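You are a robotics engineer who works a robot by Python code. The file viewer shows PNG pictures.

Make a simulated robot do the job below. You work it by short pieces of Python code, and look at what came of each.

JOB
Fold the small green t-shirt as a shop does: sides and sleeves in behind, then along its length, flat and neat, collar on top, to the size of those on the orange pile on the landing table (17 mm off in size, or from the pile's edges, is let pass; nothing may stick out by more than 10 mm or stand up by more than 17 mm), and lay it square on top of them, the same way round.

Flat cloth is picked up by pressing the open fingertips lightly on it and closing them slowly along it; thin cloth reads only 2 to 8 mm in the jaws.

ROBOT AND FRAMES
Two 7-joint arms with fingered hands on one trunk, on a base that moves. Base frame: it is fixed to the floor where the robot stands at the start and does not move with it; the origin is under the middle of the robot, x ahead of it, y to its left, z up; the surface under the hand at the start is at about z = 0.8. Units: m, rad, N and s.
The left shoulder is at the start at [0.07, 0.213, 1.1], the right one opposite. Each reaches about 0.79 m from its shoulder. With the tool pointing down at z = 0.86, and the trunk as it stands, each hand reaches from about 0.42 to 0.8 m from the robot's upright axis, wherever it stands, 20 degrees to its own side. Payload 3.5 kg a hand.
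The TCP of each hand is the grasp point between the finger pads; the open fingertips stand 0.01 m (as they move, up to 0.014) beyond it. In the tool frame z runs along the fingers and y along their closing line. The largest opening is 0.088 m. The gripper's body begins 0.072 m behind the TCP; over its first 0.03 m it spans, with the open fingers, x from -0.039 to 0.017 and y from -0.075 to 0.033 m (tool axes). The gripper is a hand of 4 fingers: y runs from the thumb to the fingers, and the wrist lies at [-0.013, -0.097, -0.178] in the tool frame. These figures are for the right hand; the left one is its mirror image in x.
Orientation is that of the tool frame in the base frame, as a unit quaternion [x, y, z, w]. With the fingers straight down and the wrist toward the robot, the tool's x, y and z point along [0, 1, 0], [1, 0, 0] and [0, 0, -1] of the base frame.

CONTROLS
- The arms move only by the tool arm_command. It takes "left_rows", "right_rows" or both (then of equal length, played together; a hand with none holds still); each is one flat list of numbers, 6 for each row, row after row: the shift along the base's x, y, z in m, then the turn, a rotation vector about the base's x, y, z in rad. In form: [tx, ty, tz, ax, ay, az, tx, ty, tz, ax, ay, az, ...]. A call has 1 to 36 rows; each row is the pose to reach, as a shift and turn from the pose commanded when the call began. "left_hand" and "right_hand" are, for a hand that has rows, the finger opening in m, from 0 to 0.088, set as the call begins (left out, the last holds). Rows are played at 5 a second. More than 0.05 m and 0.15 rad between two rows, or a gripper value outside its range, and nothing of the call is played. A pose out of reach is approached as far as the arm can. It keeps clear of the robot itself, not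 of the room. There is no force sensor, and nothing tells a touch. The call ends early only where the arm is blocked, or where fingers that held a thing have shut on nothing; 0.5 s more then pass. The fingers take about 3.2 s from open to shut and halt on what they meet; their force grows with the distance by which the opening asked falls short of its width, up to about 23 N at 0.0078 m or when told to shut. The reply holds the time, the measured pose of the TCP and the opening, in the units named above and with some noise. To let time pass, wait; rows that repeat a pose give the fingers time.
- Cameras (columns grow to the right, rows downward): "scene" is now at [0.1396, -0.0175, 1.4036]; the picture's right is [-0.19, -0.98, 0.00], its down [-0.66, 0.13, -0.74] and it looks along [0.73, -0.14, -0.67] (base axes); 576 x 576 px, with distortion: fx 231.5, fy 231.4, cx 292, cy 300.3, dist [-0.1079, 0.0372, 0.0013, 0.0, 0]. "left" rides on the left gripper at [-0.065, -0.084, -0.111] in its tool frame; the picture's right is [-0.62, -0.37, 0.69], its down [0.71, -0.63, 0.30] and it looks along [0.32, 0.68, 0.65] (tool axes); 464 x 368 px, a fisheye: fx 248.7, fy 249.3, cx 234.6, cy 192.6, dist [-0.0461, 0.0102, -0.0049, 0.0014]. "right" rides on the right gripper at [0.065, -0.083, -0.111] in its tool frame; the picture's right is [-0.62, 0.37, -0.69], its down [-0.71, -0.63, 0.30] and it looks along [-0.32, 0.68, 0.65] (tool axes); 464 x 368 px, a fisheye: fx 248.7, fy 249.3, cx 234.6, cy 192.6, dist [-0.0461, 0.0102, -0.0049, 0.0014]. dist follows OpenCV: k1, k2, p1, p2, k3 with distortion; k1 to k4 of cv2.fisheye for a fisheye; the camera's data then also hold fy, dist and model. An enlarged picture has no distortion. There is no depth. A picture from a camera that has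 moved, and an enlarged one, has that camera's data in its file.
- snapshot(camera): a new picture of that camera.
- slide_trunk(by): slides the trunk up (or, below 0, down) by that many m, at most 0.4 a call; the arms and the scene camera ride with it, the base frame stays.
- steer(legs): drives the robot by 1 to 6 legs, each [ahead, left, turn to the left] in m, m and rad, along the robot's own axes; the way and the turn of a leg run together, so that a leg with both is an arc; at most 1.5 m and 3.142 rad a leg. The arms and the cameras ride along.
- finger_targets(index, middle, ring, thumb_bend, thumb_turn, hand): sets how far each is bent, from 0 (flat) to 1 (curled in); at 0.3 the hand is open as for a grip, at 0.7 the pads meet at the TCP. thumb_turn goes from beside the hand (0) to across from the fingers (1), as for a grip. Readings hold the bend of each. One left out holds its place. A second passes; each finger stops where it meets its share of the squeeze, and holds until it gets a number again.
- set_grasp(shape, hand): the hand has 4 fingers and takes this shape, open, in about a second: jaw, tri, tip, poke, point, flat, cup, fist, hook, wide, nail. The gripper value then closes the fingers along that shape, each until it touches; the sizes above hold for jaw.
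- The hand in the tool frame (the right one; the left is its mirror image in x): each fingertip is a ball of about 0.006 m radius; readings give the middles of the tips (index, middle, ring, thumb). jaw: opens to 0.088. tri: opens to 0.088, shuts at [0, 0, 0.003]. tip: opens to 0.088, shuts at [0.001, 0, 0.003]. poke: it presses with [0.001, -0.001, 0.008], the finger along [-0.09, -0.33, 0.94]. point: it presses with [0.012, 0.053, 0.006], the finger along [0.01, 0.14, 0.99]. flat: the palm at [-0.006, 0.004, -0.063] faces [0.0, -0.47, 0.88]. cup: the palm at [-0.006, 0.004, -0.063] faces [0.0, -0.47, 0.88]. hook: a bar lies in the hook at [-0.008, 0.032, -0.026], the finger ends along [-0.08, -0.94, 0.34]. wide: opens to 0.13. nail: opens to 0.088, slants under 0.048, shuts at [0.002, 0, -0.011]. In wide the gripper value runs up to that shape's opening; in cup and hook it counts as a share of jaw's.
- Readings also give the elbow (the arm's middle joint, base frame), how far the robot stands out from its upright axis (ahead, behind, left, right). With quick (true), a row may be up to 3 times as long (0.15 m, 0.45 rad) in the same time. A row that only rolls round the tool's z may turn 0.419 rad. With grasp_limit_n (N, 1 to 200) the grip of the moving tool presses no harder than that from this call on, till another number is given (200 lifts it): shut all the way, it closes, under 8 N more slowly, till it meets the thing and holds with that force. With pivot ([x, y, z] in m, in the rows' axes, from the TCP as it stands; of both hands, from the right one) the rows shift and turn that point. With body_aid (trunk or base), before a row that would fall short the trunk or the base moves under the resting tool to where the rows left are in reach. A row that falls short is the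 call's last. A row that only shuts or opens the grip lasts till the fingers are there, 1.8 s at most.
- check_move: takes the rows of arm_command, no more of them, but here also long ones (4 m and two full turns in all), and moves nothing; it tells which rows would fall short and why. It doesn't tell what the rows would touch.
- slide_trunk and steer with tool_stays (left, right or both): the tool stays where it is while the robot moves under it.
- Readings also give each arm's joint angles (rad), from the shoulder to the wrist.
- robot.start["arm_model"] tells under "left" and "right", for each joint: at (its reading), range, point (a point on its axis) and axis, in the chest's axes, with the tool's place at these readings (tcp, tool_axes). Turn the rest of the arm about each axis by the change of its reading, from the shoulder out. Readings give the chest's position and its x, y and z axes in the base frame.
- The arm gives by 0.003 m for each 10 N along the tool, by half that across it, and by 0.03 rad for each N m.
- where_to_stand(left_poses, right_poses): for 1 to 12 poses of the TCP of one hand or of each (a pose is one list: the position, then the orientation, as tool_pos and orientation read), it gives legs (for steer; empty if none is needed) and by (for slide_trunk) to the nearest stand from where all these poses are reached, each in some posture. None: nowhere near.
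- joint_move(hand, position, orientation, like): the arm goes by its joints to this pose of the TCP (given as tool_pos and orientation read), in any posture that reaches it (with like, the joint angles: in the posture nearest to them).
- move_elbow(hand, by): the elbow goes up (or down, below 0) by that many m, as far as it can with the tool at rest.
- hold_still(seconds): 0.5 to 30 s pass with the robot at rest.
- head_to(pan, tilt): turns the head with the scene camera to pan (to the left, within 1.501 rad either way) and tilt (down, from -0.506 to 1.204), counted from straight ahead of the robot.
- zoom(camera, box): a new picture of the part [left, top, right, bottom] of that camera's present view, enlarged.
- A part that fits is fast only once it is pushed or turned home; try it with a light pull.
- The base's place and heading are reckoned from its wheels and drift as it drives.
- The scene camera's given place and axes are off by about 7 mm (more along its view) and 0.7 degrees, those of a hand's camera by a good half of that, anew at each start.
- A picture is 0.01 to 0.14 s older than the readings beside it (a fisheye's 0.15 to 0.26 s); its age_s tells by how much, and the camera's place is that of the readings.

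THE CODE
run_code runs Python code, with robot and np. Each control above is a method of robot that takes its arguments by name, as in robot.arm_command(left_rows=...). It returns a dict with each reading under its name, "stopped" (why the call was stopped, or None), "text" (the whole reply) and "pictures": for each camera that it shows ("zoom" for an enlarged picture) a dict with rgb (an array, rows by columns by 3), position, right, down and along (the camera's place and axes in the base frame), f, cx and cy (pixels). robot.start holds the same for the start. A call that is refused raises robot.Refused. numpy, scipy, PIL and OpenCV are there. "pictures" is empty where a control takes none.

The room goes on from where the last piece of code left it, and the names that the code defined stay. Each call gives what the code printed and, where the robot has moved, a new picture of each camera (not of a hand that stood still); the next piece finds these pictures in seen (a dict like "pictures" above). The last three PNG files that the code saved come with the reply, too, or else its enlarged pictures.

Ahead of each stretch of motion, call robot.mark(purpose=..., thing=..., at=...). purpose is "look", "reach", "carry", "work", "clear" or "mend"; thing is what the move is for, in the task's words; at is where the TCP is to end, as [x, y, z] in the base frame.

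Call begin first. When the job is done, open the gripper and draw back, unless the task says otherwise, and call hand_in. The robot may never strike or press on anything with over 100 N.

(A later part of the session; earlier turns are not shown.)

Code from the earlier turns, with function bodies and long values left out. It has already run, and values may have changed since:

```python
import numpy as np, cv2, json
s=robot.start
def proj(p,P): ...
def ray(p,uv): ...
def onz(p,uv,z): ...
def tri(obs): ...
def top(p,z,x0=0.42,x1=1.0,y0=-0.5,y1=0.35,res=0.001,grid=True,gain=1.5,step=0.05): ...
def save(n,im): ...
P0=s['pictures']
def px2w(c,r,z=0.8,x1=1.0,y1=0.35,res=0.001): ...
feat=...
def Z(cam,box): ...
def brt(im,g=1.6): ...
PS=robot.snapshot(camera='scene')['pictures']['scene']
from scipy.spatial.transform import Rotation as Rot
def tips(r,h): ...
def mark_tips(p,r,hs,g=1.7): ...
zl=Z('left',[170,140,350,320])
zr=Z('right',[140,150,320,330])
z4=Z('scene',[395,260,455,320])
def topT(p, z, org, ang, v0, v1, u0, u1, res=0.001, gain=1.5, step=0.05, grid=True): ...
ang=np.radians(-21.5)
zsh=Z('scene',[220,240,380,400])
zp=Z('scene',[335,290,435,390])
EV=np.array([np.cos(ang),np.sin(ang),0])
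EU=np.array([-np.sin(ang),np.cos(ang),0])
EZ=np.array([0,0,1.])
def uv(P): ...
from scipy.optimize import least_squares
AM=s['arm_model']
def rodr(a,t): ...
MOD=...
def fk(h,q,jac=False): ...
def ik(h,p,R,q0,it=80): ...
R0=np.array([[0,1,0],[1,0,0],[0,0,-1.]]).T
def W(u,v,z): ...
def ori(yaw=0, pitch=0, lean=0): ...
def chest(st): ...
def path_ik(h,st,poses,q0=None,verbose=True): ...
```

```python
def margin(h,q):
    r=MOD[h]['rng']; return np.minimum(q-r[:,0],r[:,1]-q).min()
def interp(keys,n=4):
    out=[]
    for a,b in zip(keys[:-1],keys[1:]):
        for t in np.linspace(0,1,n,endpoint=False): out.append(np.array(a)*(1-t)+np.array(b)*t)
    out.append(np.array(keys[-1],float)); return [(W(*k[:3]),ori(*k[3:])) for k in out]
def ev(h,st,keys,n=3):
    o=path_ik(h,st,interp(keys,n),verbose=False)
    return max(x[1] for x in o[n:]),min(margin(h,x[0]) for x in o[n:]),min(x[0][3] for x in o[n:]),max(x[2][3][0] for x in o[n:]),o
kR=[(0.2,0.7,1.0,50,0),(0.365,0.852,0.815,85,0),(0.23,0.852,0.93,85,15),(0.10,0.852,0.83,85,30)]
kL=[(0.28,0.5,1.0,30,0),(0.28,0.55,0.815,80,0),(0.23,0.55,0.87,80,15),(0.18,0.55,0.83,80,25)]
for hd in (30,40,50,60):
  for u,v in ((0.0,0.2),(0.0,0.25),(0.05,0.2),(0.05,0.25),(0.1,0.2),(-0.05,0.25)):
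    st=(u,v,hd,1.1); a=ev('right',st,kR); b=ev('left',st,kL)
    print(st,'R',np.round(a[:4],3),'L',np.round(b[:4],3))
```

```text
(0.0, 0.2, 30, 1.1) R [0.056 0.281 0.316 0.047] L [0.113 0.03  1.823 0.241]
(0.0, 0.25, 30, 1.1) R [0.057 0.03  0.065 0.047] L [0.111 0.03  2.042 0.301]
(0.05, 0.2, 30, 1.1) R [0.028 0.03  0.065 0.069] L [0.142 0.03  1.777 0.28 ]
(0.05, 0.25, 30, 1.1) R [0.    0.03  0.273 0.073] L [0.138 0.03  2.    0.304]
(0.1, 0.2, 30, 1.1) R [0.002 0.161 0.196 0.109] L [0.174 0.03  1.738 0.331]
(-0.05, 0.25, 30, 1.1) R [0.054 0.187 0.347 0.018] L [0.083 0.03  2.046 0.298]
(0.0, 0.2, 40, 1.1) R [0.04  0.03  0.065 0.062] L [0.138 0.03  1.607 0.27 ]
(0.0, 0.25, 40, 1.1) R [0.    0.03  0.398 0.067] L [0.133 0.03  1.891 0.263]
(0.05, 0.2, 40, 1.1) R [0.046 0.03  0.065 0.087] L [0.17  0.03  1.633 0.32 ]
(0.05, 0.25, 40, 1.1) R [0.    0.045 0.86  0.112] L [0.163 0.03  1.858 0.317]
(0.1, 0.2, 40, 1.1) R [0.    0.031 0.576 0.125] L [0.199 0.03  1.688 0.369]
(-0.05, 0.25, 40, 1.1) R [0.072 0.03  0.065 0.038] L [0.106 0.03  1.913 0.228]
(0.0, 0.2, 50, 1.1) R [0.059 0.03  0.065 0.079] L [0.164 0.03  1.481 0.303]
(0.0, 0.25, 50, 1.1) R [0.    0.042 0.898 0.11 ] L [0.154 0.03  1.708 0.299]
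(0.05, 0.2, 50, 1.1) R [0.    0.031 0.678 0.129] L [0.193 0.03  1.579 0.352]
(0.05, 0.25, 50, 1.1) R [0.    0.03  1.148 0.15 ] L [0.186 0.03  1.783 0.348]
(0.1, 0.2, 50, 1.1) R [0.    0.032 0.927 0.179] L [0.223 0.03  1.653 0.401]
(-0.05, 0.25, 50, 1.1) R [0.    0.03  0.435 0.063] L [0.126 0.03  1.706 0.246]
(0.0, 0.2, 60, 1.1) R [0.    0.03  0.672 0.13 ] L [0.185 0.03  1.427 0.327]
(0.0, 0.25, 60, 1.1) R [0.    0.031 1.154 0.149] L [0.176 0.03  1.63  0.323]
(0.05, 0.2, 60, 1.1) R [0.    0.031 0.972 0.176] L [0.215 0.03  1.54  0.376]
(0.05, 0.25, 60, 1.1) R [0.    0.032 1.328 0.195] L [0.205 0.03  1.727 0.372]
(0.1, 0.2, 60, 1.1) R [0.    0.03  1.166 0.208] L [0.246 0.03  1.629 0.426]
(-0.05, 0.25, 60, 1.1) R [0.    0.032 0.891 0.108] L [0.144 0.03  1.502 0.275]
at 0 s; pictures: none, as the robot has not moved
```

```python
def ev2(h,st,keys,n=4):
    o=path_ik(h,st,interp(keys,n),verbose=False); oo=o[n:]
    return [max(x[1] for x in oo),min(margin(h,x[0]) for x in oo),min(x[0][3] for x in oo),max(x[2][3][0] for x in o),max(x[2][4:,0].max() for x in o)],o
kR=[(0.0,0.65,1.05,30,0),(0.368,0.852,0.815,80,0),(0.23,0.852,0.93,85,10),(0.10,0.852,0.83,90,20)]
kL=[(0.27,0.6,1.0,0,0),(0.28,0.55,0.815,-65,0),(0.23,0.55,0.87,-75,0),(0.18,0.55,0.83,-85,0)]
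kR2=[(0.1,0.8,0.95,80,0),(-0.085,0.852,0.815,80,0),(0.05,0.852,0.93,85,-10),(0.185,0.852,0.83,90,-15)]
kL2=[(0.18,0.55,0.9,-70,0),(0.003,0.55,0.815,-70,0),(0.05,0.55,0.87,-80,10),(0.10,0.55,0.83,-85,20)]
for hd in (21.5,30,40):
  for u,v in ((0.0,0.28),(0.05,0.25),(0.05,0.29),(0.09,0.25),(0.09,0.29)):
    st=(u,v,hd,1.1)
    print(st,'R',np.round(ev2('right',st,kR)[0],2),'L',np.round(ev2('left',st,kL)[0],2),'R2',np.round(ev2('right',st,kR2)[0],2),'L2',np.round(ev2('left',st,kL2)[0],2))
```

```text
(0.0, 0.28, 21.5, 1.1) R [0.04 0.07 0.29 0.03 0.26] L [0.   0.22 2.22 0.5  0.4 ] R2 [ 0.    0.1   0.74 -0.    0.16] L2 [0.   0.19 2.21 0.45 0.31]
(0.05, 0.25, 21.5, 1.1) R [0.02 0.14 0.33 0.07 0.29] L [0.   0.28 2.15 0.52 0.41] R2 [0.   0.16 0.71 0.02 0.16] L2 [0.   0.22 2.04 0.46 0.31]
(0.05, 0.29, 21.5, 1.1) R [0.   0.08 0.42 0.07 0.3 ] L [0.   0.12 2.26 0.55 0.41] R2 [0.   0.07 1.08 0.06 0.16] L2 [0.   0.2  2.17 0.47 0.32]
(0.09, 0.25, 21.5, 1.1) R [0.04 0.03 0.06 0.09 0.3 ] L [0.   0.26 2.14 0.54 0.41] R2 [0.   0.15 0.91 0.06 0.16] L2 [0.   0.1  1.95 0.47 0.32]
(0.09, 0.29, 21.5, 1.1) R [0.   0.09 0.79 0.1  0.3 ] L [0.   0.13 2.25 0.58 0.42] R2 [0.   0.09 1.23 0.09 0.16] L2 [0.   0.08 2.07 0.48 0.32]
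(0.0, 0.28, 30, 1.1) R [0.07 0.03 0.06 0.06 0.3 ] L [0.   0.35 2.1  0.48 0.4 ] R2 [0.   0.15 1.06 0.04 0.16] L2 [0.   0.26 2.09 0.43 0.31]
(0.05, 0.25, 30, 1.1) R [0.   0.03 0.36 0.09 0.3 ] L [0.   0.41 2.02 0.5  0.4 ] R2 [0.   0.16 1.05 0.06 0.16] L2 [0.   0.1  1.93 0.44 0.31]
(0.05, 0.29, 30, 1.1) R [0.   0.16 0.86 0.1  0.3 ] L [0.   0.26 2.17 0.52 0.41] R2 [0.   0.15 1.32 0.09 0.16] L2 [0.   0.1  2.07 0.45 0.31]
(0.09, 0.25, 30, 1.1) R [0.   0.03 0.75 0.13 0.3 ] L [0.   0.39 2.01 0.52 0.41] R2 [0.   0.15 1.19 0.09 0.16] L2 [0.   0.03 1.83 0.47 0.31]
(0.09, 0.29, 30, 1.1) R [0.   0.07 1.07 0.14 0.3 ] L [0.   0.24 2.17 0.54 0.41] R2 [0.   0.16 1.44 0.12 0.16] L2 [0.   0.03 1.98 0.48 0.32]
(0.0, 0.28, 40, 1.1) R [0.   0.12 0.81 0.09 0.3 ] L [0.   0.51 1.94 0.45 0.39] R2 [0.   0.18 1.34 0.08 0.16] L2 [0.   0.12 1.94 0.41 0.31]
(0.05, 0.25, 40, 1.1) R [0.   0.03 0.89 0.13 0.3 ] L [0.   0.37 1.85 0.47 0.4 ] R2 [0.   0.18 1.32 0.1  0.16] L2 [0.   0.03 1.79 0.45 0.31]
(0.05, 0.29, 40, 1.1) R [0.   0.03 1.16 0.15 0.3 ] L [0.   0.41 2.02 0.49 0.4 ] R2 [0.   0.19 1.55 0.12 0.16] L2 [0.   0.03 1.96 0.45 0.31]
(0.09, 0.25, 40, 1.1) R [0.   0.03 1.05 0.19 0.3 ] L [0.   0.29 1.85 0.49 0.4 ] R2 [0.   0.18 1.43 0.12 0.16] L2 [0.01 0.03 1.65 0.47 0.31]
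(0.09, 0.29, 40, 1.1) R [0.   0.03 1.31 0.19 0.3 ] L [0.   0.38 2.02 0.51 0.41] R2 [0.   0.2  1.64 0.14 0.16] L2 [0.   0.03 1.82 0.49 0.31]
at 0 s; pictures: none, as the robot has not moved
```

```python
def ik_pref(h,st,P,R,q0,cost):
    c,Rc=chest(st); p=Rc.T@(P-c); Rr=Rc.T@R; m=MOD[h]
    def res(q):
        pp,RR,pts=fk(h,q); pw=uv(pts@Rc.T+c)
        return np.r_[300*(p-pp),90*Rot.from_matrix(Rr@RR.T).as_rotvec(),cost(q,pw)]
    o=least_squares(res,np.clip(q0,m['rng'][:,0]+0.05,m['rng'][:,1]-0.05),bounds=(m['rng'][:,0]+0.04,m['rng'][:,1]-0.04))
    pp,RR,pts=fk(h,o.x); return o.x,np.linalg.norm(pp-p),uv(pts@Rc.T+c)
def lim(h,q,w=0.3):
    r=MOD[h]['rng']; return 2*np.maximum(0,w-np.minimum(q-r[:,0],r[:,1]-q))
costL=lambda q,pw: np.r_[lim('left',q),20*max(0,pw[3,0]-0.31),0.05*(q-MOD['left']['at'])]
costR=lambda q,pw: np.r_[lim('right',q),0.1*(q-MOD['right']['at'])]
for st in [(0.03,0.25,40,1.1),(0.0,0.25,45,1.1),(0.0,0.23,50,1.1),(0.05,0.25,35,1.1),(-0.02,0.26,48,1.1)]:
    print('==',st)
    q,e,pw=ik_pref('left',st,W(0.28,0.55,0.88),ori(-65),MOD['left']['at'],costL); print('L hover',q.round(2),round(e,4),pw[3].round(2),pw[4].round(2),pw[5].round(2))
    o=path_ik('left',st,interp([(0.28,0.55,0.88,-65,0)]+kL[1:]+kL2,3),q,False)
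    for i in (3,9,15,21): print('   ',i,round(o[i][1],3),o[i][0].round(2),o[i][2][3].round(2),o[i][2][4].round(2))
    q,e,pw=ik_pref('right',st,W(0.368,0.852,0.88),ori(80),MOD['right']['at'],costR); print('R hover',q.round(2),round(e,4),pw[3].round(2),pw[4].round(2))
    o=path_ik('right',st,interp([(0.368,0.852,0.88,80,0)]+kR[1:]+kR2,3),q,False)
    for i in (3,9,15,21): print('   ',i,round(o[i][1],3),o[i][0].round(2),o[i][2][3].round(2),o[i][2][4].round(2))
```

```text
== (0.03, 0.25, 40, 1.1)
L hover [ 2.39 -0.26  0.03  1.88 -0.89 -0.36 -1.25] 0.0 [0.32 0.38 1.29] [0.41 0.48 1.11] [0.37 0.52 1.06]
    3 0.0 [ 2.2  -0.29  0.    1.83 -0.85 -0.25 -1.33] [0.33 0.41 1.24] [0.41 0.49 1.05]
    9 0.0 [ 2.26 -0.37  0.3   1.81 -0.69 -0.4  -1.43] [0.29 0.41 1.25] [0.32 0.52 1.06]
    15 0.0 [ 1.97 -0.37  1.05  1.84  0.22 -0.01 -1.24] [0.3  0.44 1.19] [0.14 0.51 1.05]
    21 0.0 [ 1.81  0.05  0.86  1.82 -0.13 -0.44 -1.78] [0.42 0.39 1.15] [0.3  0.52 1.  ]
R hover [ 1.88 -0.1  -0.45  0.79 -0.86 -0.29 -0.  ] 0.0 [0.11 0.65 1.16] [0.21 0.84 1.1 ]
    3 0.0 [ 1.73 -0.09 -0.44  0.72 -0.79 -0.23 -0.04] [0.11 0.66 1.12] [0.22 0.84 1.04]
    9 0.0 [ 1.92  0.47 -0.63  1.4  -1.43 -0.03 -1.03] [-0.04  0.72  1.16] [-0.11  0.86  1.  ]
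    15 0.0 [ 2.04  0.59 -0.96  1.53 -1.33 -0.19 -1.12] [-0.09  0.72  1.19] [-0.23  0.83  1.05]
    21 0.0 [ 1.95 -0.05 -0.69  1.25 -1.04 -0.28 -0.47] [0.09 0.66 1.19] [0.09 0.86 1.08]
== (0.0, 0.25, 45, 1.1)
L hover [ 2.32 -0.22  0.1   1.74 -0.83 -0.48 -1.26] 0.0 [0.32 0.36 1.27] [0.4  0.47 1.1 ] [0.37 0.52 1.06]
    3 0.0 [ 2.14 -0.25  0.07  1.68 -0.79 -0.39 -1.34] [0.33 0.38 1.23] [0.4  0.48 1.04]
    9 0.0 [ 2.22 -0.37  0.3   1.7  -0.7  -0.51 -1.45] [0.28 0.39 1.24] [0.32 0.52 1.06]
    15 0.0 [ 1.98 -0.37  1.02  1.81  0.17 -0.09 -1.31] [0.28 0.42 1.19] [0.14 0.51 1.05]
    21 0.0 [ 1.81  0.01  0.84  1.72 -0.15 -0.57 -1.79] [0.39 0.37 1.15] [0.3  0.51 1.  ]
R hover [ 1.87 -0.05 -0.48  0.78 -0.84 -0.29  0.03] 0.0 [0.1  0.65 1.16] [0.21 0.84 1.1 ]
    3 0.0 [ 1.72 -0.03 -0.46  0.7  -0.78 -0.23 -0.01] [0.11 0.66 1.12] [0.22 0.84 1.04]
    9 0.0 [ 1.94  0.5  -0.67  1.45 -1.43  0.01 -1.05] [-0.04  0.73  1.17] [-0.11  0.87  1.  ]
    15 0.0 [ 2.07  0.62 -1.02  1.6  -1.33 -0.15 -1.14] [-0.09  0.73  1.19] [-0.23  0.83  1.05]
    21 0.0 [ 1.95 -0.01 -0.72  1.26 -1.04 -0.26 -0.44] [0.09 0.66 1.19] [0.1  0.86 1.09]
== (0.0, 0.23, 50, 1.1)
L hover [ 2.24 -0.27  0.2   1.54 -0.8  -0.57 -1.18] 0.0 [0.32 0.33 1.25] [0.4  0.47 1.1 ] [0.37 0.52 1.06]
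    3 0.0 [ 2.07 -0.31  0.15  1.48 -0.76 -0.49 -1.27] [0.33 0.35 1.21] [0.4  0.47 1.04]
    9 0.0 [ 2.12 -0.37  0.46  1.52 -0.53 -0.65 -1.48] [0.3  0.36 1.22] [0.31 0.51 1.05]
    15 0.0 [ 1.71 -0.37  1.26  1.63  0.55 -0.14 -1.58] [0.31 0.38 1.13] [0.14 0.5  1.05]
    21 0.0 [ 1.59 -0.03  1.18  1.53  0.34 -0.67 -2.04] [0.39 0.33 1.09] [0.29 0.51 1.01]
R hover [ 1.88  0.07 -0.51  0.81 -0.86 -0.28 -0.01] 0.0 [0.11 0.65 1.17] [0.21 0.84 1.1 ]
    3 0.0 [ 1.73  0.09 -0.49  0.73 -0.8  -0.22 -0.04] [0.12 0.66 1.12] [0.22 0.84 1.04]
    9 0.0 [ 1.96  0.65 -0.7   1.39 -1.43 -0.04 -1.03] [-0.04  0.72  1.16] [-0.11  0.86  1.  ]
    15 0.0 [ 2.11  0.76 -1.07  1.51 -1.34 -0.19 -1.12] [-0.09  0.72  1.19] [-0.23  0.83  1.05]
    21 0.0 [ 1.95  0.12 -0.77  1.24 -1.06 -0.28 -0.47] [0.09 0.66 1.19] [0.1  0.86 1.08]
== (0.05, 0.25, 35, 1.1)
L hover [ 2.43 -0.28 -0.03  2.   -0.92 -0.27 -1.26] 0.0 [0.32 0.4  1.3 ] [0.41 0.48 1.11] [0.37 0.52 1.06]
    3 0.0 [ 2.23 -0.29 -0.05  1.95 -0.88 -0.16 -1.34] [0.33 0.43 1.25] [0.41 0.49 1.05]
    9 0.0 [ 2.3  -0.37  0.27  1.9  -0.72 -0.3  -1.41] [0.3  0.43 1.26] [0.32 0.53 1.06]
    15 0.0 [ 2.   -0.37  1.03  1.86  0.2   0.05 -1.15] [0.3  0.46 1.2 ] [0.14 0.52 1.05]
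    21 0.0 [ 1.84  0.08  0.81  1.9  -0.18 -0.33 -1.74] [0.43 0.42 1.16] [0.31 0.52 1.  ]
R hover [ 1.88 -0.11 -0.25  0.78 -0.74 -0.41 -0.14] 0.0 [0.1  0.65 1.16] [0.21 0.83 1.09]
    3 0.0 [ 1.73 -0.1  -0.25  0.7  -0.69 -0.35 -0.18] [0.1  0.66 1.12] [0.21 0.83 1.03]
    9 0.0 [ 1.9   0.44 -0.55  1.34 -1.4  -0.08 -1.01] [-0.05  0.72  1.16] [-0.11  0.86  1.  ]
    15 0.0 [ 2.03  0.56 -0.88  1.47 -1.29 -0.24 -1.1 ] [-0.1   0.71  1.19] [-0.23  0.82  1.04]
    21 0.0 [ 1.96 -0.07 -0.6   1.2  -1.   -0.34 -0.5 ] [0.08 0.66 1.19] [0.09 0.85 1.08]
== (-0.02, 0.26, 48, 1.1)
L hover [ 2.29 -0.17  0.15  1.68 -0.77 -0.56 -1.31] 0.0 [0.31 0.35 1.27] [0.4  0.47 1.1 ] [0.37 0.52 1.06]
    3 0.0 [ 2.12 -0.21  0.11  1.63 -0.74 -0.47 -1.39] [0.33 0.37 1.22] [0.4  0.47 1.04]
    9 0.0 [ 2.2  -0.37  0.29  1.67 -0.71 -0.56 -1.48] [0.27 0.39 1.24] [0.31 0.51 1.05]
    15 0.0 [ 2.02 -0.37  0.99  1.84  0.1  -0.11 -1.34] [0.27 0.41 1.2 ] [0.14 0.51 1.05]
    21 0.0 [ 1.83 -0.02  0.8   1.7  -0.2  -0.62 -1.8 ] [0.37 0.36 1.16] [0.29 0.5  1.  ]
R hover [ 1.89 -0.05 -0.52  0.83 -0.84 -0.25  0.05] 0.0 [0.1  0.66 1.17] [0.21 0.84 1.1 ]
    3 0.0 [ 1.74 -0.04 -0.5   0.76 -0.77 -0.19  0.02] [0.11 0.66 1.12] [0.22 0.84 1.04]
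    9 0.0 [ 1.96  0.5  -0.7   1.54 -1.43  0.05 -1.09] [-0.04  0.74  1.17] [-0.11  0.87  1.  ]
    15 0.0 [ 2.09  0.62 -1.05  1.7  -1.33 -0.12 -1.19] [-0.09  0.74  1.2 ] [-0.23  0.83  1.05]
    21 0.0 [ 1.97 -0.02 -0.74  1.32 -1.04 -0.23 -0.44] [0.09 0.66 1.19] [0.1  0.86 1.09]
at 0 s; pictures: none, as the robot has not moved
```

```python
from scipy.spatial.transform import Slerp
from scipy.interpolate import PchipInterpolator
HS=('left','right')
CMD={h:(np.array(s[h+'_tool_pos']),Rot.from_quat(s[h+'_orientation']).as_matrix()) for h in HS}
LAST=s; LOG=[]
def sync(r,hs=HS):
    for h in hs: CMD[h]=(np.array(r[h+'_tool_pos']),Rot.from_quat(r[h+'_orientation']).as_matrix())
def ypl(R):
    M=Rot.from_euler('z',-ang).as_matrix()@R@R0.T
    y,l,p=Rot.from_matrix(M).as_euler('ZXY',degrees=True); return np.array([y,-p,l])
def key(h): return np.r_[uv(CMD[h][0]),ypl(CMD[h][1])]
def curve(h,keys,n,ts=None,ease=True):
    K=np.array([key(h)]+[list(k)+[0]*(6-len(k)) for k in keys],float)
    if ts is None:
        d=np.linalg.norm(np.diff(K[:,:3],axis=0),axis=1)+np.radians(np.linalg.norm(np.diff(K[:,3:],axis=0),axis=1))*0.15+1e-5
        ts=np.r_[0,np.cumsum(d)]/d.sum()
    t=np.arange(1,n+1)/n
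    if ease: t=0.35*t+0.65*(0.5-0.5*np.cos(np.pi*t))
    return PchipInterpolator(ts,K)(t)
def rows(h,K):
    p0,Rr=CMD[h]; out=[]
    for k in K: out+=list(W(*k[:3])-p0)+list(Rot.from_matrix(ori(*k[3:6])@Rr.T).as_rotvec())
    return [float(x) for x in out]
def report(r):
    print('t',r['time_s'],'stopped',r['stopped'],'base',r['robot x, y, heading'],'chest z',r['chest position'][2])
    for h in HS:
        P=uv(r[h+'_tool_pos']); print(h,'uvz',P.round(4),'d(mm)',((P-uv(CMD[h][0]))*1000).round(1),'ypl',ypl(Rot.from_quat(r[h+'_orientation']).as_matrix()).round(1),'w',r[h+'_grip_width'],'elbow',uv(r[h+'_elbow']).round(3),'q',np.round(r[h+'_joint angles'],2))
def go(L=None,R=None,lh=None,rh=None,check=False,**kw):
    global LAST
    a={}
    if L is not None: a['left_rows']=rows('left',L)
    if R is not None: a['right_rows']=rows('right',R)
    if check:
        r=robot.check_move(**a); print(r['text']); return r
    if lh is not None: a['left_hand']=lh
    if rh is not None: a['right_hand']=rh
    r=robot.arm_command(**a,**kw)
    for h,K in (('left',L),('right',R)):
        if K is not None: CMD[h]=(W(*K[-1][:3]),ori(*K[-1][3:6]))
    LAST=r; LOG.append(r); report(r)
    if r['stopped']: print(r['text'])
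    return r
def stand(r):
    x,y,hd=r['robot x, y, heading']; u,v,_=uv([x,y,0]); return (u,v,np.degrees(hd-ang),r['chest position'][2])
def sim(h,K,st=None,q=None,every=3):
    st=st or stand(LAST); q=LAST[h+'_joint angles'] if q is None else q
    o=path_ik(h,st,[(W(*k[:3]),ori(*k[3:6])) for k in K],q,False)
    for i in list(range(0,len(o)-1,every))+[len(o)-1]: print(h[0],i,np.round(K[i],3),'e',round(o[i][1],3),'q',o[i][0].round(2),'elb',o[i][2][3].round(2),'j5',o[i][2][4].round(2))
    return o[-1][0]
print(key('left'),key('right'),ypl(ori(30,10,5)))
# body-relative pose that ends at (0.25,0.52,0.92) yaw -15 after the drive
P=uv([0.368,-0.014,0.92]); KL=curve('left',[(P[0],P[1],P[2],-15-23.5)],11)
q=sim('left',KL); go(L=KL,check=True)
stA=(0.0,0.25,45,1.1)
K=np.array([np.array([0.25,0.52,0.92,-15,0,0])*(1-t)+t*np.array([0.287,0.555,0.815,-30,0,0]) for t in np.linspace(0,1,4)]+[np.array([0.287,0.555,0.815,-30,0,0])*(1-t)+t*np.array([0.18,0.555,0.83,-95,0,0]) for t in np.linspace(0,1,7)])
sim('left',K,stA,q)
```

```text
[ 0.25674961  0.48290248  1.0319     21.41901917  0.64786025  0.00045784] [-0.16569094  0.53516394  1.098      21.66208001 -0.32416131  0.0004585 ] [30. 10.  5.]
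l 0 [ 0.251  0.477  1.027 18.724  0.619  0.   ] e 0.0 q [ 2.54  0.16  0.81  1.77  0.8  -0.17 -0.04] elb [0.32 0.15 1.33] j5 [0.21 0.33 1.25]
l 3 [0.214 0.44  0.996 2.409 0.442 0.   ] e 0.0 q [ 2.54  0.25  0.84  1.99  0.66 -0.05 -0.19] elb [0.34 0.13 1.33] j5 [0.22 0.29 1.23]
l 6 [  0.165   0.39    0.956 -19.49    0.206   0.   ] e 0.0 q [ 2.48  0.32  0.85  2.19  0.48  0.07 -0.46] elb [0.36 0.14 1.31] j5 [0.22 0.27 1.19]
l 9 [  0.128   0.354   0.925 -35.805   0.029   0.   ] e 0.0 q [ 2.4   0.32  0.86  2.28  0.37  0.12 -0.7 ] elb [0.37 0.15 1.3 ] j5 [0.22 0.25 1.16]
l 10 [  0.122   0.348   0.92  -38.5     0.      0.   ] e 0.0 q [ 2.38  0.32  0.86  2.29  0.35  0.13 -0.74] elb [0.37 0.16 1.3 ] j5 [0.22 0.25 1.16]
every row is in reach
left fingertips at the last pose, as now bent (base frame): [[0.387, -0.059, 0.917], [0.4, -0.053, 0.916], [0.412, -0.046, 0.919], [0.342, 0.03, 0.918]]
l 0 [  0.25   0.52   0.92 -15.     0.     0.  ] e 0.0 q [ 2.39  0.32  0.86  2.29  0.35  0.12 -0.74] elb [0.4  0.25 1.3 ] j5 [0.3  0.39 1.16]
l 3 [  0.287   0.555   0.815 -30.      0.      0.   ] e 0.0 q [ 2.02  0.28  0.71  1.96  0.13  0.01 -1.28] elb [0.44 0.29 1.2 ] j5 [0.37 0.44 1.05]
l 6 [  0.251   0.555   0.82  -51.667   0.      0.   ] e 0.0 q [ 2.02  0.2   0.72  1.87  0.08 -0.24 -1.52] elb [0.42 0.31 1.21] j5 [0.36 0.46 1.05]
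l 9 [  0.198   0.555   0.827 -84.167   0.      0.   ] e 0.0 q [ 2.02 -0.01  0.74  1.7   0.03 -0.62 -1.82] elb [0.38 0.36 1.21] j5 [0.32 0.51 1.06]
l 10 [  0.18    0.555   0.83  -95.      0.      0.   ] e 0.0 q [ 2.02 -0.1   0.75  1.64  0.01 -0.74 -1.91] elb [0.36 0.37 1.21] j5 [0.3  0.53 1.06]
at 0 s; pictures: scene
```

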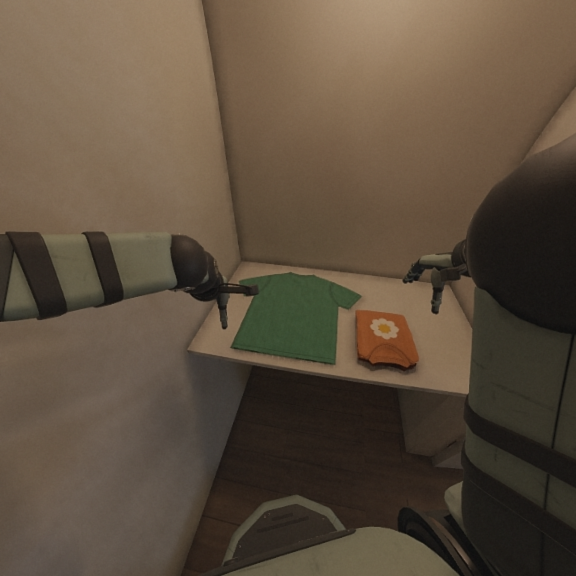

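```python
costL=lambda q,pw: np.r_[lim('left',q,0.25),20*max(0,pw[3,0]-0.29),0.02*(q-MOD['left']['at'])]
qL,e,pw=ik_pref('left',stA,W(0.255,0.535,0.90),ori(-25),MOD['left']['at'],costL); print(qL.round(2),e,pw.round(2))
K=np.array([np.array([0.255,0.535,0.90,-25,0,0])*(1-t)+t*np.array([0.287,0.555,0.815,-30,0,0]) for t in np.linspace(0,1,4)]+[np.array([0.287,0.555,0.815,-30,0,0])*(1-t)+t*np.array([0.18,0.555,0.83,-95,0,0]) for t in np.linspace(0,1,7)])
sim('left',K,stA,qL,2)
c0,Rc0=chest(stand(s))
for t in np.linspace(0,1,6):
    p,R,pts=fk('left',MOD['left']['at']*(1-t)+t*qL); print(t,uv(Rc0@p+c0).round(3),uv(pts@Rc0.T+c0)[3:5].round(2).tolist())
```

```text
[ 2.58 -0.14  0.32  2.17 -0.43  0.04 -0.81] 4.6922352870311664e-08 [[0.15 0.2  1.1 ]
 [0.2  0.15 1.1 ]
 [0.22 0.19 1.17]
 [0.29 0.31 1.33]
 [0.33 0.42 1.14]
 [0.31 0.45 1.08]
 [0.29 0.48 1.03]]
l 0 [  0.255   0.535   0.9   -25.      0.      0.   ] e 0.0 q [ 2.58 -0.14  0.32  2.17 -0.43  0.04 -0.81] elb [0.29 0.31 1.33] j5 [0.33 0.42 1.14]
l 2 [  0.276   0.548   0.843 -28.333   0.      0.   ] e 0.0 q [ 2.34 -0.15  0.25  2.03 -0.46  0.06 -0.96] elb [0.32 0.34 1.28] j5 [0.36 0.43 1.08]
l 4 [  0.287   0.555   0.815 -30.      0.      0.   ] e 0.0 q [ 2.23 -0.15  0.21  1.95 -0.48  0.05 -1.02] elb [0.34 0.36 1.26] j5 [0.37 0.44 1.05]
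l 6 [  0.251   0.555   0.82  -51.667   0.      0.   ] e 0.0 q [ 2.22 -0.2   0.23  1.85 -0.58 -0.18 -1.23] elb [0.33 0.37 1.25] j5 [0.36 0.47 1.05]
l 8 [  0.216   0.555   0.825 -73.333   0.      0.   ] e 0.0 q [ 2.19 -0.29  0.26  1.73 -0.66 -0.42 -1.4 ] elb [0.31 0.38 1.24] j5 [0.35 0.5  1.05]
l 10 [  0.18    0.555   0.83  -95.      0.      0.   ] e 0.0 q [ 2.16 -0.37  0.33  1.59 -0.68 -0.67 -1.55] elb [0.29 0.4  1.23] j5 [0.31 0.53 1.05]
0.0 [0.256 0.48  1.032] [[0.31, 0.15, 1.33], [0.21, 0.33, 1.26]]
0.2 [0.224 0.473 0.995] [[0.3, 0.15, 1.33], [0.21, 0.33, 1.23]]
0.4 [0.194 0.455 0.96 ] [[0.29, 0.16, 1.33], [0.21, 0.32, 1.2]]
0.6000000000000001 [0.167 0.428 0.931] [[0.27, 0.16, 1.33], [0.22, 0.31, 1.17]]
0.8 [0.143 0.396 0.911] [[0.26, 0.17, 1.33], [0.23, 0.3, 1.15]]
1.0 [0.121 0.363 0.901] [[0.24, 0.17, 1.33], [0.23, 0.28, 1.14]]
at 0 s; pictures: none, as the robot has not moved
```

```python
p,R,pts=fk('left',qL); Pw=Rc0@p+c0; Rw=Rc0@R
robot.mark(purpose='reach',thing='left hem corner of the green t-shirt',at=[float(x) for x in Pw])
r=robot.joint_move(hand='left',position=[float(x) for x in Pw],orientation=[float(x) for x in Rot.from_matrix(Rw).as_quat()],like=[float(x) for x in qL])
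CMD['left']=(Pw,Rw); LAST=r; LOG.append(r); report(r); print(r['stands out'])
```

```text
t 2.9 stopped None base [-0.0001, 0.0014, -0.002] chest z 1.1015
left uvz [0.1209 0.3624 0.9009] d(mm) [ 0.2 -0.3 -0.1] ypl [-48.5  -0.2  -0.1] w 0.0877 elbow [0.245 0.171 1.332] q [ 2.58 -0.13  0.33  2.18 -0.41  0.05 -0.82]
right uvz [-0.1658  0.5355  1.0979] d(mm) [-0.1  0.4 -0.1] ypl [21.7 -0.5  0. ] w 0.0877 elbow [-0.077  0.241  1.364] q [ 2.74 -0.27 -1.1   1.99 -1.08 -0.34 -0.12]
[0.5, 0.26, 0.27, 0.41]
at 3 s; pictures: scene, left
```

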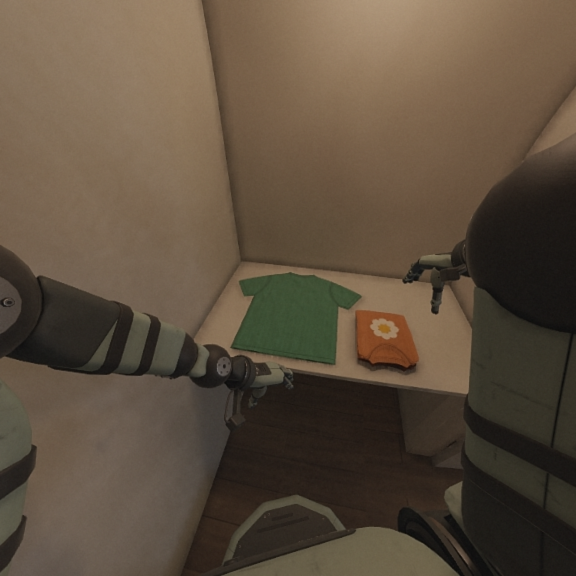

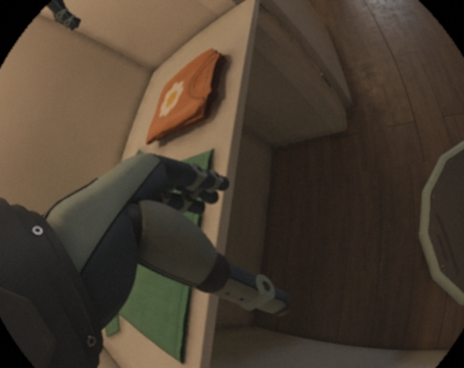

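```python
S1=dict(seen); 
zs1=Z('scene',[220,240,380,400]); zp1=Z('scene',[335,290,435,390])
zl1=Z('left',[130,20,270,160]); zl2=Z('left',[120,250,238,368])
save('a.png',np.hstack([brt(zl1['rgb']),brt(zl2['rgb'])]))
save('b.png',np.hstack([brt(zs1['rgb']),brt(zp1['rgb'])]))
print(zl1['rgb'].shape,zl2['rgb'].shape)
```

```text
(464, 464, 3) (464, 464, 3)
at 3 s; pictures: a.png, b.png
```

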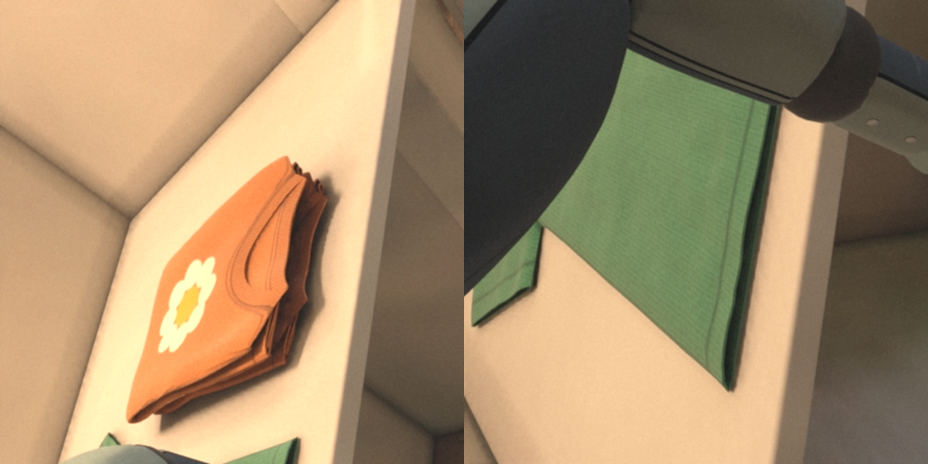

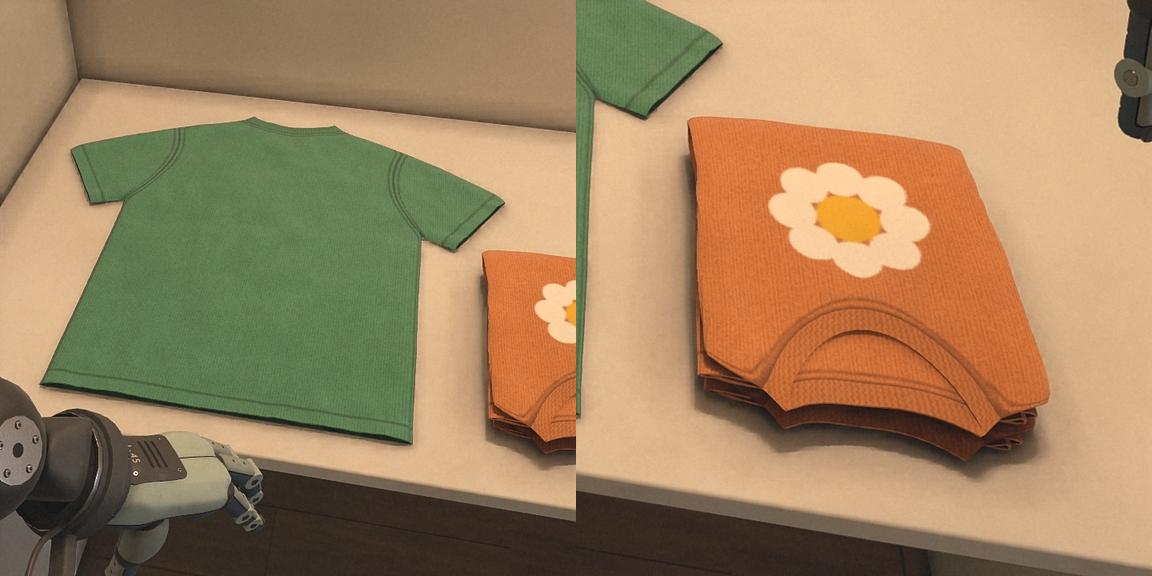

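```python
def corr(p,x):
    q=dict(p); B=np.stack([p['right'],p['down'],p['along']],1); B2=B@Rot.from_rotvec(x[3:6]).as_matrix()
    q['position']=p['position']+B@x[:3]; q['right'],q['down'],q['along']=B2.T; return q
OBS=[] # (camera, shot id, picture, point name, pixel)
def add(cam,shot,p,d):
    for n,px in d.items(): OBS.append((cam,shot,p,n,np.array(px,float)))
add('left','L1',zl2,dict(hemL=(267,390),slvLbot=(67,289),slvLtop=(13,324),pitL=(77,226)))
add('left','L1',zl1,dict(hemR=(298,438),slvRbot=(110,433),flower=(187,305),pcL=(286,287),pcR=(306,179),plL=(307,299),plR=(327,197),tBR=(131,218)))
add('scene','S0',zs1,dict(hemL=(40,384),hemR=(413,443),slvLtop=(70,150),slvLbot=(91,204),pitL=(123,201),pitR=(421,239),slvRbot=(454,250),slvRtop=(505,202),collarL=(253,117),collarR=(335,126),tBL=(82,78)))
add('scene','S0',zp1,dict(flower=(273,218),pcL=(209,411),pcR=(408,435),plL=(206,428),plR=(390,461)))
add('scene','S0',z4,dict(tBR=(1091-576,246)))
for n,f in feat.items():
    for k in ('left','right'):
        if k in f and n!='pileFarL': add(k,k[0].upper()+'0',P0[k],{n:proj(P0[k],px2w(*f[k]))[0]})
add('right','R0',P0['right'],dict(collarL=proj(P0['right'],px2w(522,33))[0],pitL=proj(P0['right'],px2w(347,161))[0]))
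add('left','L0',P0['left'],dict(pitL=proj(P0['left'],px2w(357,129))[0]))
# fingertips (known points): picture, world point, pixel
TL=tips(s,'left'); TR=tips(s,'right')
KN=[('left',zl,TL[0],(134,107)),('left',zl,TL[1],(112,136)),('left',zl,TL[2],(82,159)),('right',zr,TR[0],(257,78)),('right',zr,TR[1],(280,107)),('right',zr,TR[2],(311,131))]
KS=[('R0',z4,TR[0],(671-576,210)),('R0',z4,TR[1],(722-576,206)),('R0',z4,TR[2],(775-576,191))]
def ba():
    names=sorted({o[3] for o in OBS}); shots=sorted({o[1] for o in OBS if o[0]!='scene'}); cams=['scene','left','right']
    X0=np.array([tri([(o[2],o[4]) for o in OBS if o[3]==n])[0] if len({o[1] for o in OBS if o[3]==n})>1 else onz([o for o in OBS if o[3]==n][0][2],[o for o in OBS if o[3]==n][0][4],0.8)[0] for n in names])
    flat=[i for i,n in enumerate(names) if n[:3] in('hem','slv','pit','col')]; tab=[i for i,n in enumerate(names) if n[0]=='t']
    def unpack(x): return x[:18].reshape(3,6),x[18:18+6*len(shots)].reshape(-1,6),x[18+6*len(shots):-1].reshape(-1,3),x[-1]
    def res(x):
        C,Sx,X,zt=unpack(x); r=[]
        for cam,shot,p,n,px in OBS:
            q=corr(p,C[cams.index(cam)]+(Sx[shots.index(shot)] if cam!='scene' else 0))
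            r+=list((proj(q,X[names.index(n)])[0]-px)/(0.8 if p['f']<300 else 2.0))
        for cam,p,T,px in KN: r+=list((proj(corr(p,C[cams.index(cam)]),T)[0]-px)/4)
        for sh,p,T,px in KS: r+=list((proj(corr(p,C[0]),T)[0]-px)/20)
        r+=list(C[0,:3]/[.004,.004,.006])+list(C[0,3:]/0.008)+list(C[1:,:3].ravel()/.003)+list(C[1:,3:].ravel()/0.005)
        r+=list(Sx[:,:3].ravel()/.002)+list(Sx[:,3:].ravel()/0.006)
        r+=list((X[flat,2]-zt-0.002)/0.001)+list((X[tab,2]-zt)/0.001)
        return np.array(r)
    o=least_squares(res,np.r_[np.zeros(18+6*len(shots)),X0.ravel(),0.8],x_scale=0.005)
    C,Sx,X,zt=unpack(o.x); cov=np.linalg.inv(o.jac.T@o.jac)
    print('cost',o.cost,'n',len(o.fun),'zt',zt,'+-',np.sqrt(cov[-1,-1])); print((C*1000).round(1)); print(shots,(Sx*1000).round(1))
    for n,x in zip(names,X): print(n,uv(x).round(4))
    return dict(zip(cams,C)),dict(zip(names,X)),zt
CC,PT,ZT=ba()
```

```text
cost 139.57555904353765 n 162 zt 0.8032176156117637 +- 0.003737323556792956
[[ 0.9  0.8  3.5  4.3  4.   1.9]
 [-1.2 -0.2 -0.8 -7.8  9.9  5.4]
 [ 2.5  1.3  0.5 -2.8  2.5  1.8]]
['L0', 'L1', 'R0'] [[  0.7   2.4  -2.2  -7.5   8.    3.8]
 [ -0.2   1.5   2.  -10.5   7.9   3.4]
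 [  1.7  -1.2  -0.   -1.    4.7   2.1]]
collarL [0.1895 0.9707 0.8051]
collarR [0.0844 0.9711 0.8053]
flower [-0.1798  0.6821  0.8254]
hemL [0.3023 0.5302 0.8049]
hemR [-0.025   0.5305  0.8034]
pcL [-0.1321  0.5417  0.8211]
pcR [-0.2354  0.5477  0.8173]
pitL [0.3043 0.7859 0.8048]
pitR [-0.0271  0.7867  0.8052]
plL [-0.1354  0.5434  0.8017]
plR [-0.2315  0.5428  0.7985]
slvLbot [0.3405 0.774  0.8051]
slvLtop [0.3937 0.8626 0.8048]
slvRbot [-0.0662  0.773   0.8094]
slvRtop [-0.1176  0.8642  0.8053]
tBL [0.4367 1.0223 0.8032]
tBR [-0.5077  1.0104  0.8021]
at 3 s; pictures: none, as the robot has not moved
```

```python
def ba(show=False,robust=True):
    names=sorted({o[3] for o in OBS}); shots=sorted({o[1] for o in OBS if o[1]!='S0'}); cams=['scene','left','right']
    X0=np.array([tri([(o[2],o[4]) for o in OBS if o[3]==n])[0] if len({o[1] for o in OBS if o[3]==n})>1 else onz([o for o in OBS if o[3]==n][0][2],[o for o in OBS if o[3]==n][0][4],0.8)[0] for n in names])
    flat=[i for i,n in enumerate(names) if n[:3] in('hem','slv','pit','col')]; tab=[i for i,n in enumerate(names) if n[0]=='t']
    def unpack(x): return x[:18].reshape(3,6),x[18:18+6*len(shots)].reshape(-1,6),x[18+6*len(shots):-1].reshape(-1,3),x[-1]
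    def res(x):
        C,Sx,X,zt=unpack(x); r=[]
        for cam,shot,p,n,px in OBS:
            q=corr(p,C[cams.index(cam)]+(Sx[shots.index(shot)] if shot!='S0' else 0))
            r+=list((proj(q,X[names.index(n)])[0]-px)/(0.8 if p['f']<300 else 2.0))
        for cam,p,T,px in KN: r+=list((proj(corr(p,C[cams.index(cam)]),T)[0]-px)/4)
        for sh,p,T,px in KS: r+=list((proj(corr(p,C[0]),T)[0]-px)/20)
        r+=list(C[0,:3]/[.004,.004,.006])+list(C[0,3:]/0.008)+list(C[1:,:3].ravel()/.003)+list(C[1:,3:].ravel()/0.005)
        r+=list(Sx[:,:3].ravel()/.002)+list(Sx[:,3:].ravel()/0.008)
        r+=list((X[flat,2]-zt-0.002)/0.001)+list((X[tab,2]-zt)/0.001)
        return np.array(r)
    o=least_squares(res,np.r_[np.zeros(18+6*len(shots)),X0.ravel(),0.8],x_scale=0.005,loss='soft_l1' if robust else 'linear',f_scale=1.5)
    C,Sx,X,zt=unpack(o.x); cov=np.linalg.inv(o.jac.T@o.jac)
    print('cost',o.cost,'n',len(o.fun),'zt',zt,'+-',np.sqrt(cov[-1,-1])); print((C*1000).round(1)); print(shots,(Sx*1000).round(1))
    for n,x in zip(names,X): print(n,uv(x).round(4))
    if show:
        for i,ob in enumerate(OBS):
            e=o.fun[2*i:2*i+2]
            if np.abs(e).max()>1.3: print(ob[1],ob[3],e.round(1))
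    return dict(zip(cams,C)),dict(zip(names,X)),zt
CC,PT,ZT=ba(True)
```

```text
cost 48.61319865614041 n 162 zt 0.8000498173074071 +- 0.004159783879237698
[[-0.5  1.1  1.4  5.4  4.7 -0. ]
 [-0.1 -0.1 -1.6 -5.1  4.7  2.6]
 [ 2.5  1.6  1.7 -1.7  2.5  1.6]]
['L0', 'L1', 'R0'] [[  1.1   1.4  -0.4 -12.    7.1   7.1]
 [ -0.2   0.4  -0.1  -9.2   8.6  -0.4]
 [  0.8  -0.7   0.6  -0.2   6.5   3.6]]
collarL [0.1918 0.9764 0.802 ]
collarR [0.0861 0.9767 0.8021]
flower [-0.1785  0.6785  0.8312]
hemL [0.3044 0.5322 0.8018]
hemR [-0.0264  0.5324  0.8017]
pcL [-0.1306  0.5378  0.8272]
pcR [-0.2328  0.5435  0.8243]
pitL [0.307  0.7903 0.8021]
pitR [-0.0264  0.7905  0.802 ]
plL [-0.1339  0.5394  0.8081]
plR [-0.2289  0.5387  0.8058]
slvLbot [0.3436 0.7783 0.8023]
slvLtop [0.3977 0.8679 0.802 ]
slvRbot [-0.0625  0.7777  0.8027]
slvRtop [-0.1174  0.8686  0.8021]
tBL [0.4408 1.0283 0.8   ]
tBR [-0.5125  1.0182  0.7999]
L1 slvRbot [11.9 14.1]
at 3 s; pictures: none, as the robot has not moved
```

```python
OBS[:]=[o for o in OBS if not(o[1]=='L1' and o[3]=='slvRbot')]
def ride(r0,r1):
    a=r0['robot x, y, heading']; b=r1['robot x, y, heading']; Rz=Rot.from_euler('z',b[2]-a[2]).as_matrix()
    for h in HS:
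        p,R=CMD[h]; CMD[h]=(Rz@(p-np.array([a[0],a[1],0]))+np.array([b[0],b[1],0]),Rz@R)
robot.mark(purpose='reach',thing='left side of the green t-shirt',at=[float(x) for x in W(0.255,0.535,0.90)])
r0=LAST; r=robot.steer(legs=[[0.2105,-0.138,0.41]]); ride(r0,r); LAST=r; LOG.append(r); report(r); print(stand(r)); print(r['text'])
```

```text
t 5.4 stopped None base [0.2345, -0.0933, 0.415] chest z 1.1016
left uvz [0.2572 0.5373 0.9014] d(mm) [1.7 1.2 0.4] ypl [-25.1  -0.3  -0. ] w 0.0877 elbow [0.294 0.312 1.332] q [ 2.58 -0.13  0.33  2.18 -0.41  0.04 -0.81]
right uvz [0.0629 0.8097 1.098 ] d(mm) [-0.6 -0.2  0. ] ypl [45.2 -0.5 -0.1] w 0.0877 elbow [0.028 0.504 1.364] q [ 2.74 -0.27 -1.1   1.99 -1.08 -0.34 -0.12]
(np.float64(-0.0008634214258751698), np.float64(0.2523774841451617), np.float64(45.27774849792917), 1.1016)
time_s: 5.4
left_tool_pos: [0.5942, 0.0424, 0.9014]
left_orientation: [0.929, 0.37, -0.001, -0.002]
left_grip_width: 0.0877
left_shape: jaw
left_bend: [0.3, 0.3, 0.3, 0.3, 0.97]
left_fingertips: [[-0.0051, 0.0488, 0.0021], [0.0092, 0.0504, 0.0028], [0.0235, 0.0502, -0.0002], [-0.0006, -0.05, 0.001]]
left_joint angles: [2.578, -0.133, 0.333, 2.182, -0.412, 0.045, -0.813]
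left_elbow: [0.398, 0.1591, 1.3319]
right_tool_pos: [0.7764, -0.2382, 1.098]
right_orientation: [0.547, 0.837, -0.004, -0.002]
right_grip_width: 0.0877
right_shape: jaw
right_bend: [0.3, 0.3, 0.3, 0.3, 0.97]
right_fingertips: [[0.0044, 0.0495, 0.0025], [-0.0089, 0.0497, 0.0027], [-0.0226, 0.0499, 0.0008], [0.0001, -0.0502, 0.0007]]
right_joint angles: [2.742, -0.269, -1.103, 1.99, -1.082, -0.344, -0.117]
right_elbow: [0.4791, -0.159, 1.364]
trunk travel left (down, up): [-0.664, 0.176]
robot x, y, heading: [0.2345, -0.0933, 0.415]
stands out: [0.5, 0.26, 0.27, 0.4]
chest position: [0.2368, -0.0908, 1.1016]
chest axes: [[0.9172, 0.3984, -0.0009], [-0.3984, 0.9172, 0.0002], [0.0009, 0.0002, 1.0]]
head pan, tilt: [-0.192, 0.738]
at 5 s; pictures: scene, right, left
```

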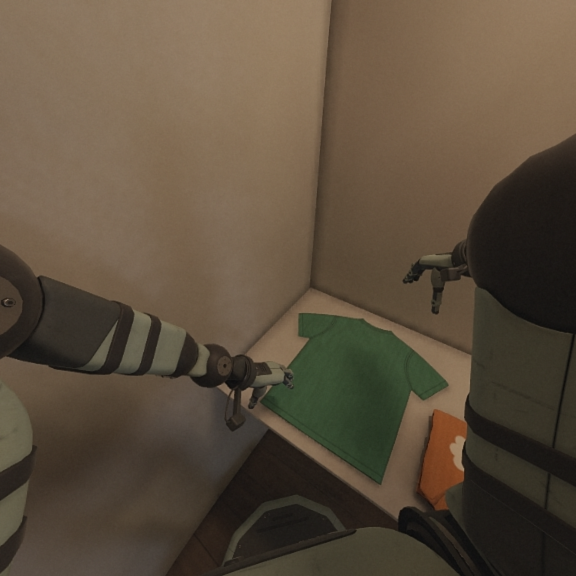

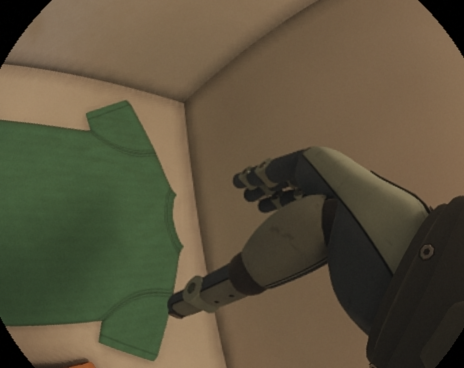

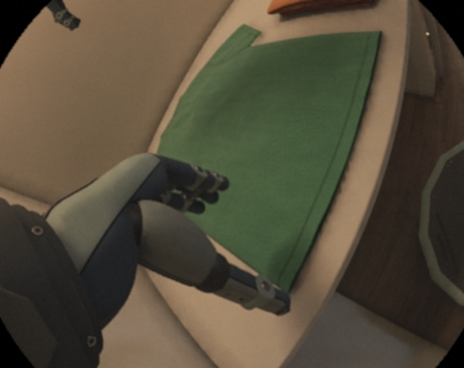

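```python
CC,PT,ZT=ba()
S2=dict(seen); sync(LAST)
CL=CC['left']+np.array([0,0,0,-0.008,0.007,0.003]); CR=CC['right']+np.array([0,0,0,0,0.004,0.002]); CS=CC['scene']
COR=dict(scene=CS,left=CL,right=CR)
def cam(name,box=None):
    p=Z(name,box) if box else robot.snapshot(camera=name)['pictures'][name]
    return corr(p,COR[name])
def T(p,z=0.802,box=(-0.16,0.46,0.47,1.03),res=0.001,gain=1.6,**k): return topT(p,z,(0,0),ang,box[2],box[3],box[0],box[1],res=res,gain=gain,**k)
def dots(im,pts,box=(-0.16,0.46,0.47,1.03),res=0.001,col=(255,0,0),rad=3):
    for u,v in pts: cv2.circle(im,(int(round((box[1]-u)/res)),int(round((box[3]-v)/res))),rad,col,1,cv2.LINE_AA)
    return im
ref=[uv(x)[:2] for n,x in PT.items() if n[:3] in('hem','slv','pit','col','tBL')]
zs2=cam('scene',[250,290,460,500])
save('a.png',dots(T(zs2),ref))
save('b.png',np.hstack([dots(T(corr(S2['left'],CL)),ref),dots(T(corr(S2['right'],CR)),ref)]))
```

```text
cost 12.392401597764302 n 160 zt 0.799867034361696 +- 0.004107227489599578
[[-0.9  1.1  1.1  5.8  5.1 -0.4]
 [ 0.1 -0.1 -1.8 -5.1  4.   2.3]
 [ 2.5  1.7  1.9 -1.5  2.7  1.8]]
['L0', 'L1', 'R0'] [[  1.3   1.2  -0.1 -11.7   6.3   7.6]
 [ -0.2   0.2  -0.5  -8.    7.9  -1.3]
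 [  0.7  -0.6   0.7   0.1   6.7   4. ]]
collarL [0.1921 0.9773 0.8018]
collarR [0.0863 0.9775 0.8019]
flower [-0.178   0.6774  0.833 ]
hemL [0.3046 0.5326 0.8016]
hemR [-0.0266  0.5327  0.8018]
pcL [-0.1301  0.5369  0.829 ]
pcR [-0.232   0.5425  0.8263]
pitL [0.3073 0.7911 0.802 ]
pitR [-0.0262  0.791   0.8018]
plL [-0.1334  0.5384  0.81  ]
plR [-0.2282  0.5377  0.8078]
slvLbot [0.3439 0.7791 0.8022]
slvLtop [0.3982 0.8689 0.8019]
slvRbot [-0.0617  0.7783  0.8017]
slvRtop [-0.1173  0.8691  0.8019]
tBL [0.4412 1.0293 0.7999]
tBR [-0.5134  1.0196  0.7999]
at 5 s; pictures: a.png, b.png
```

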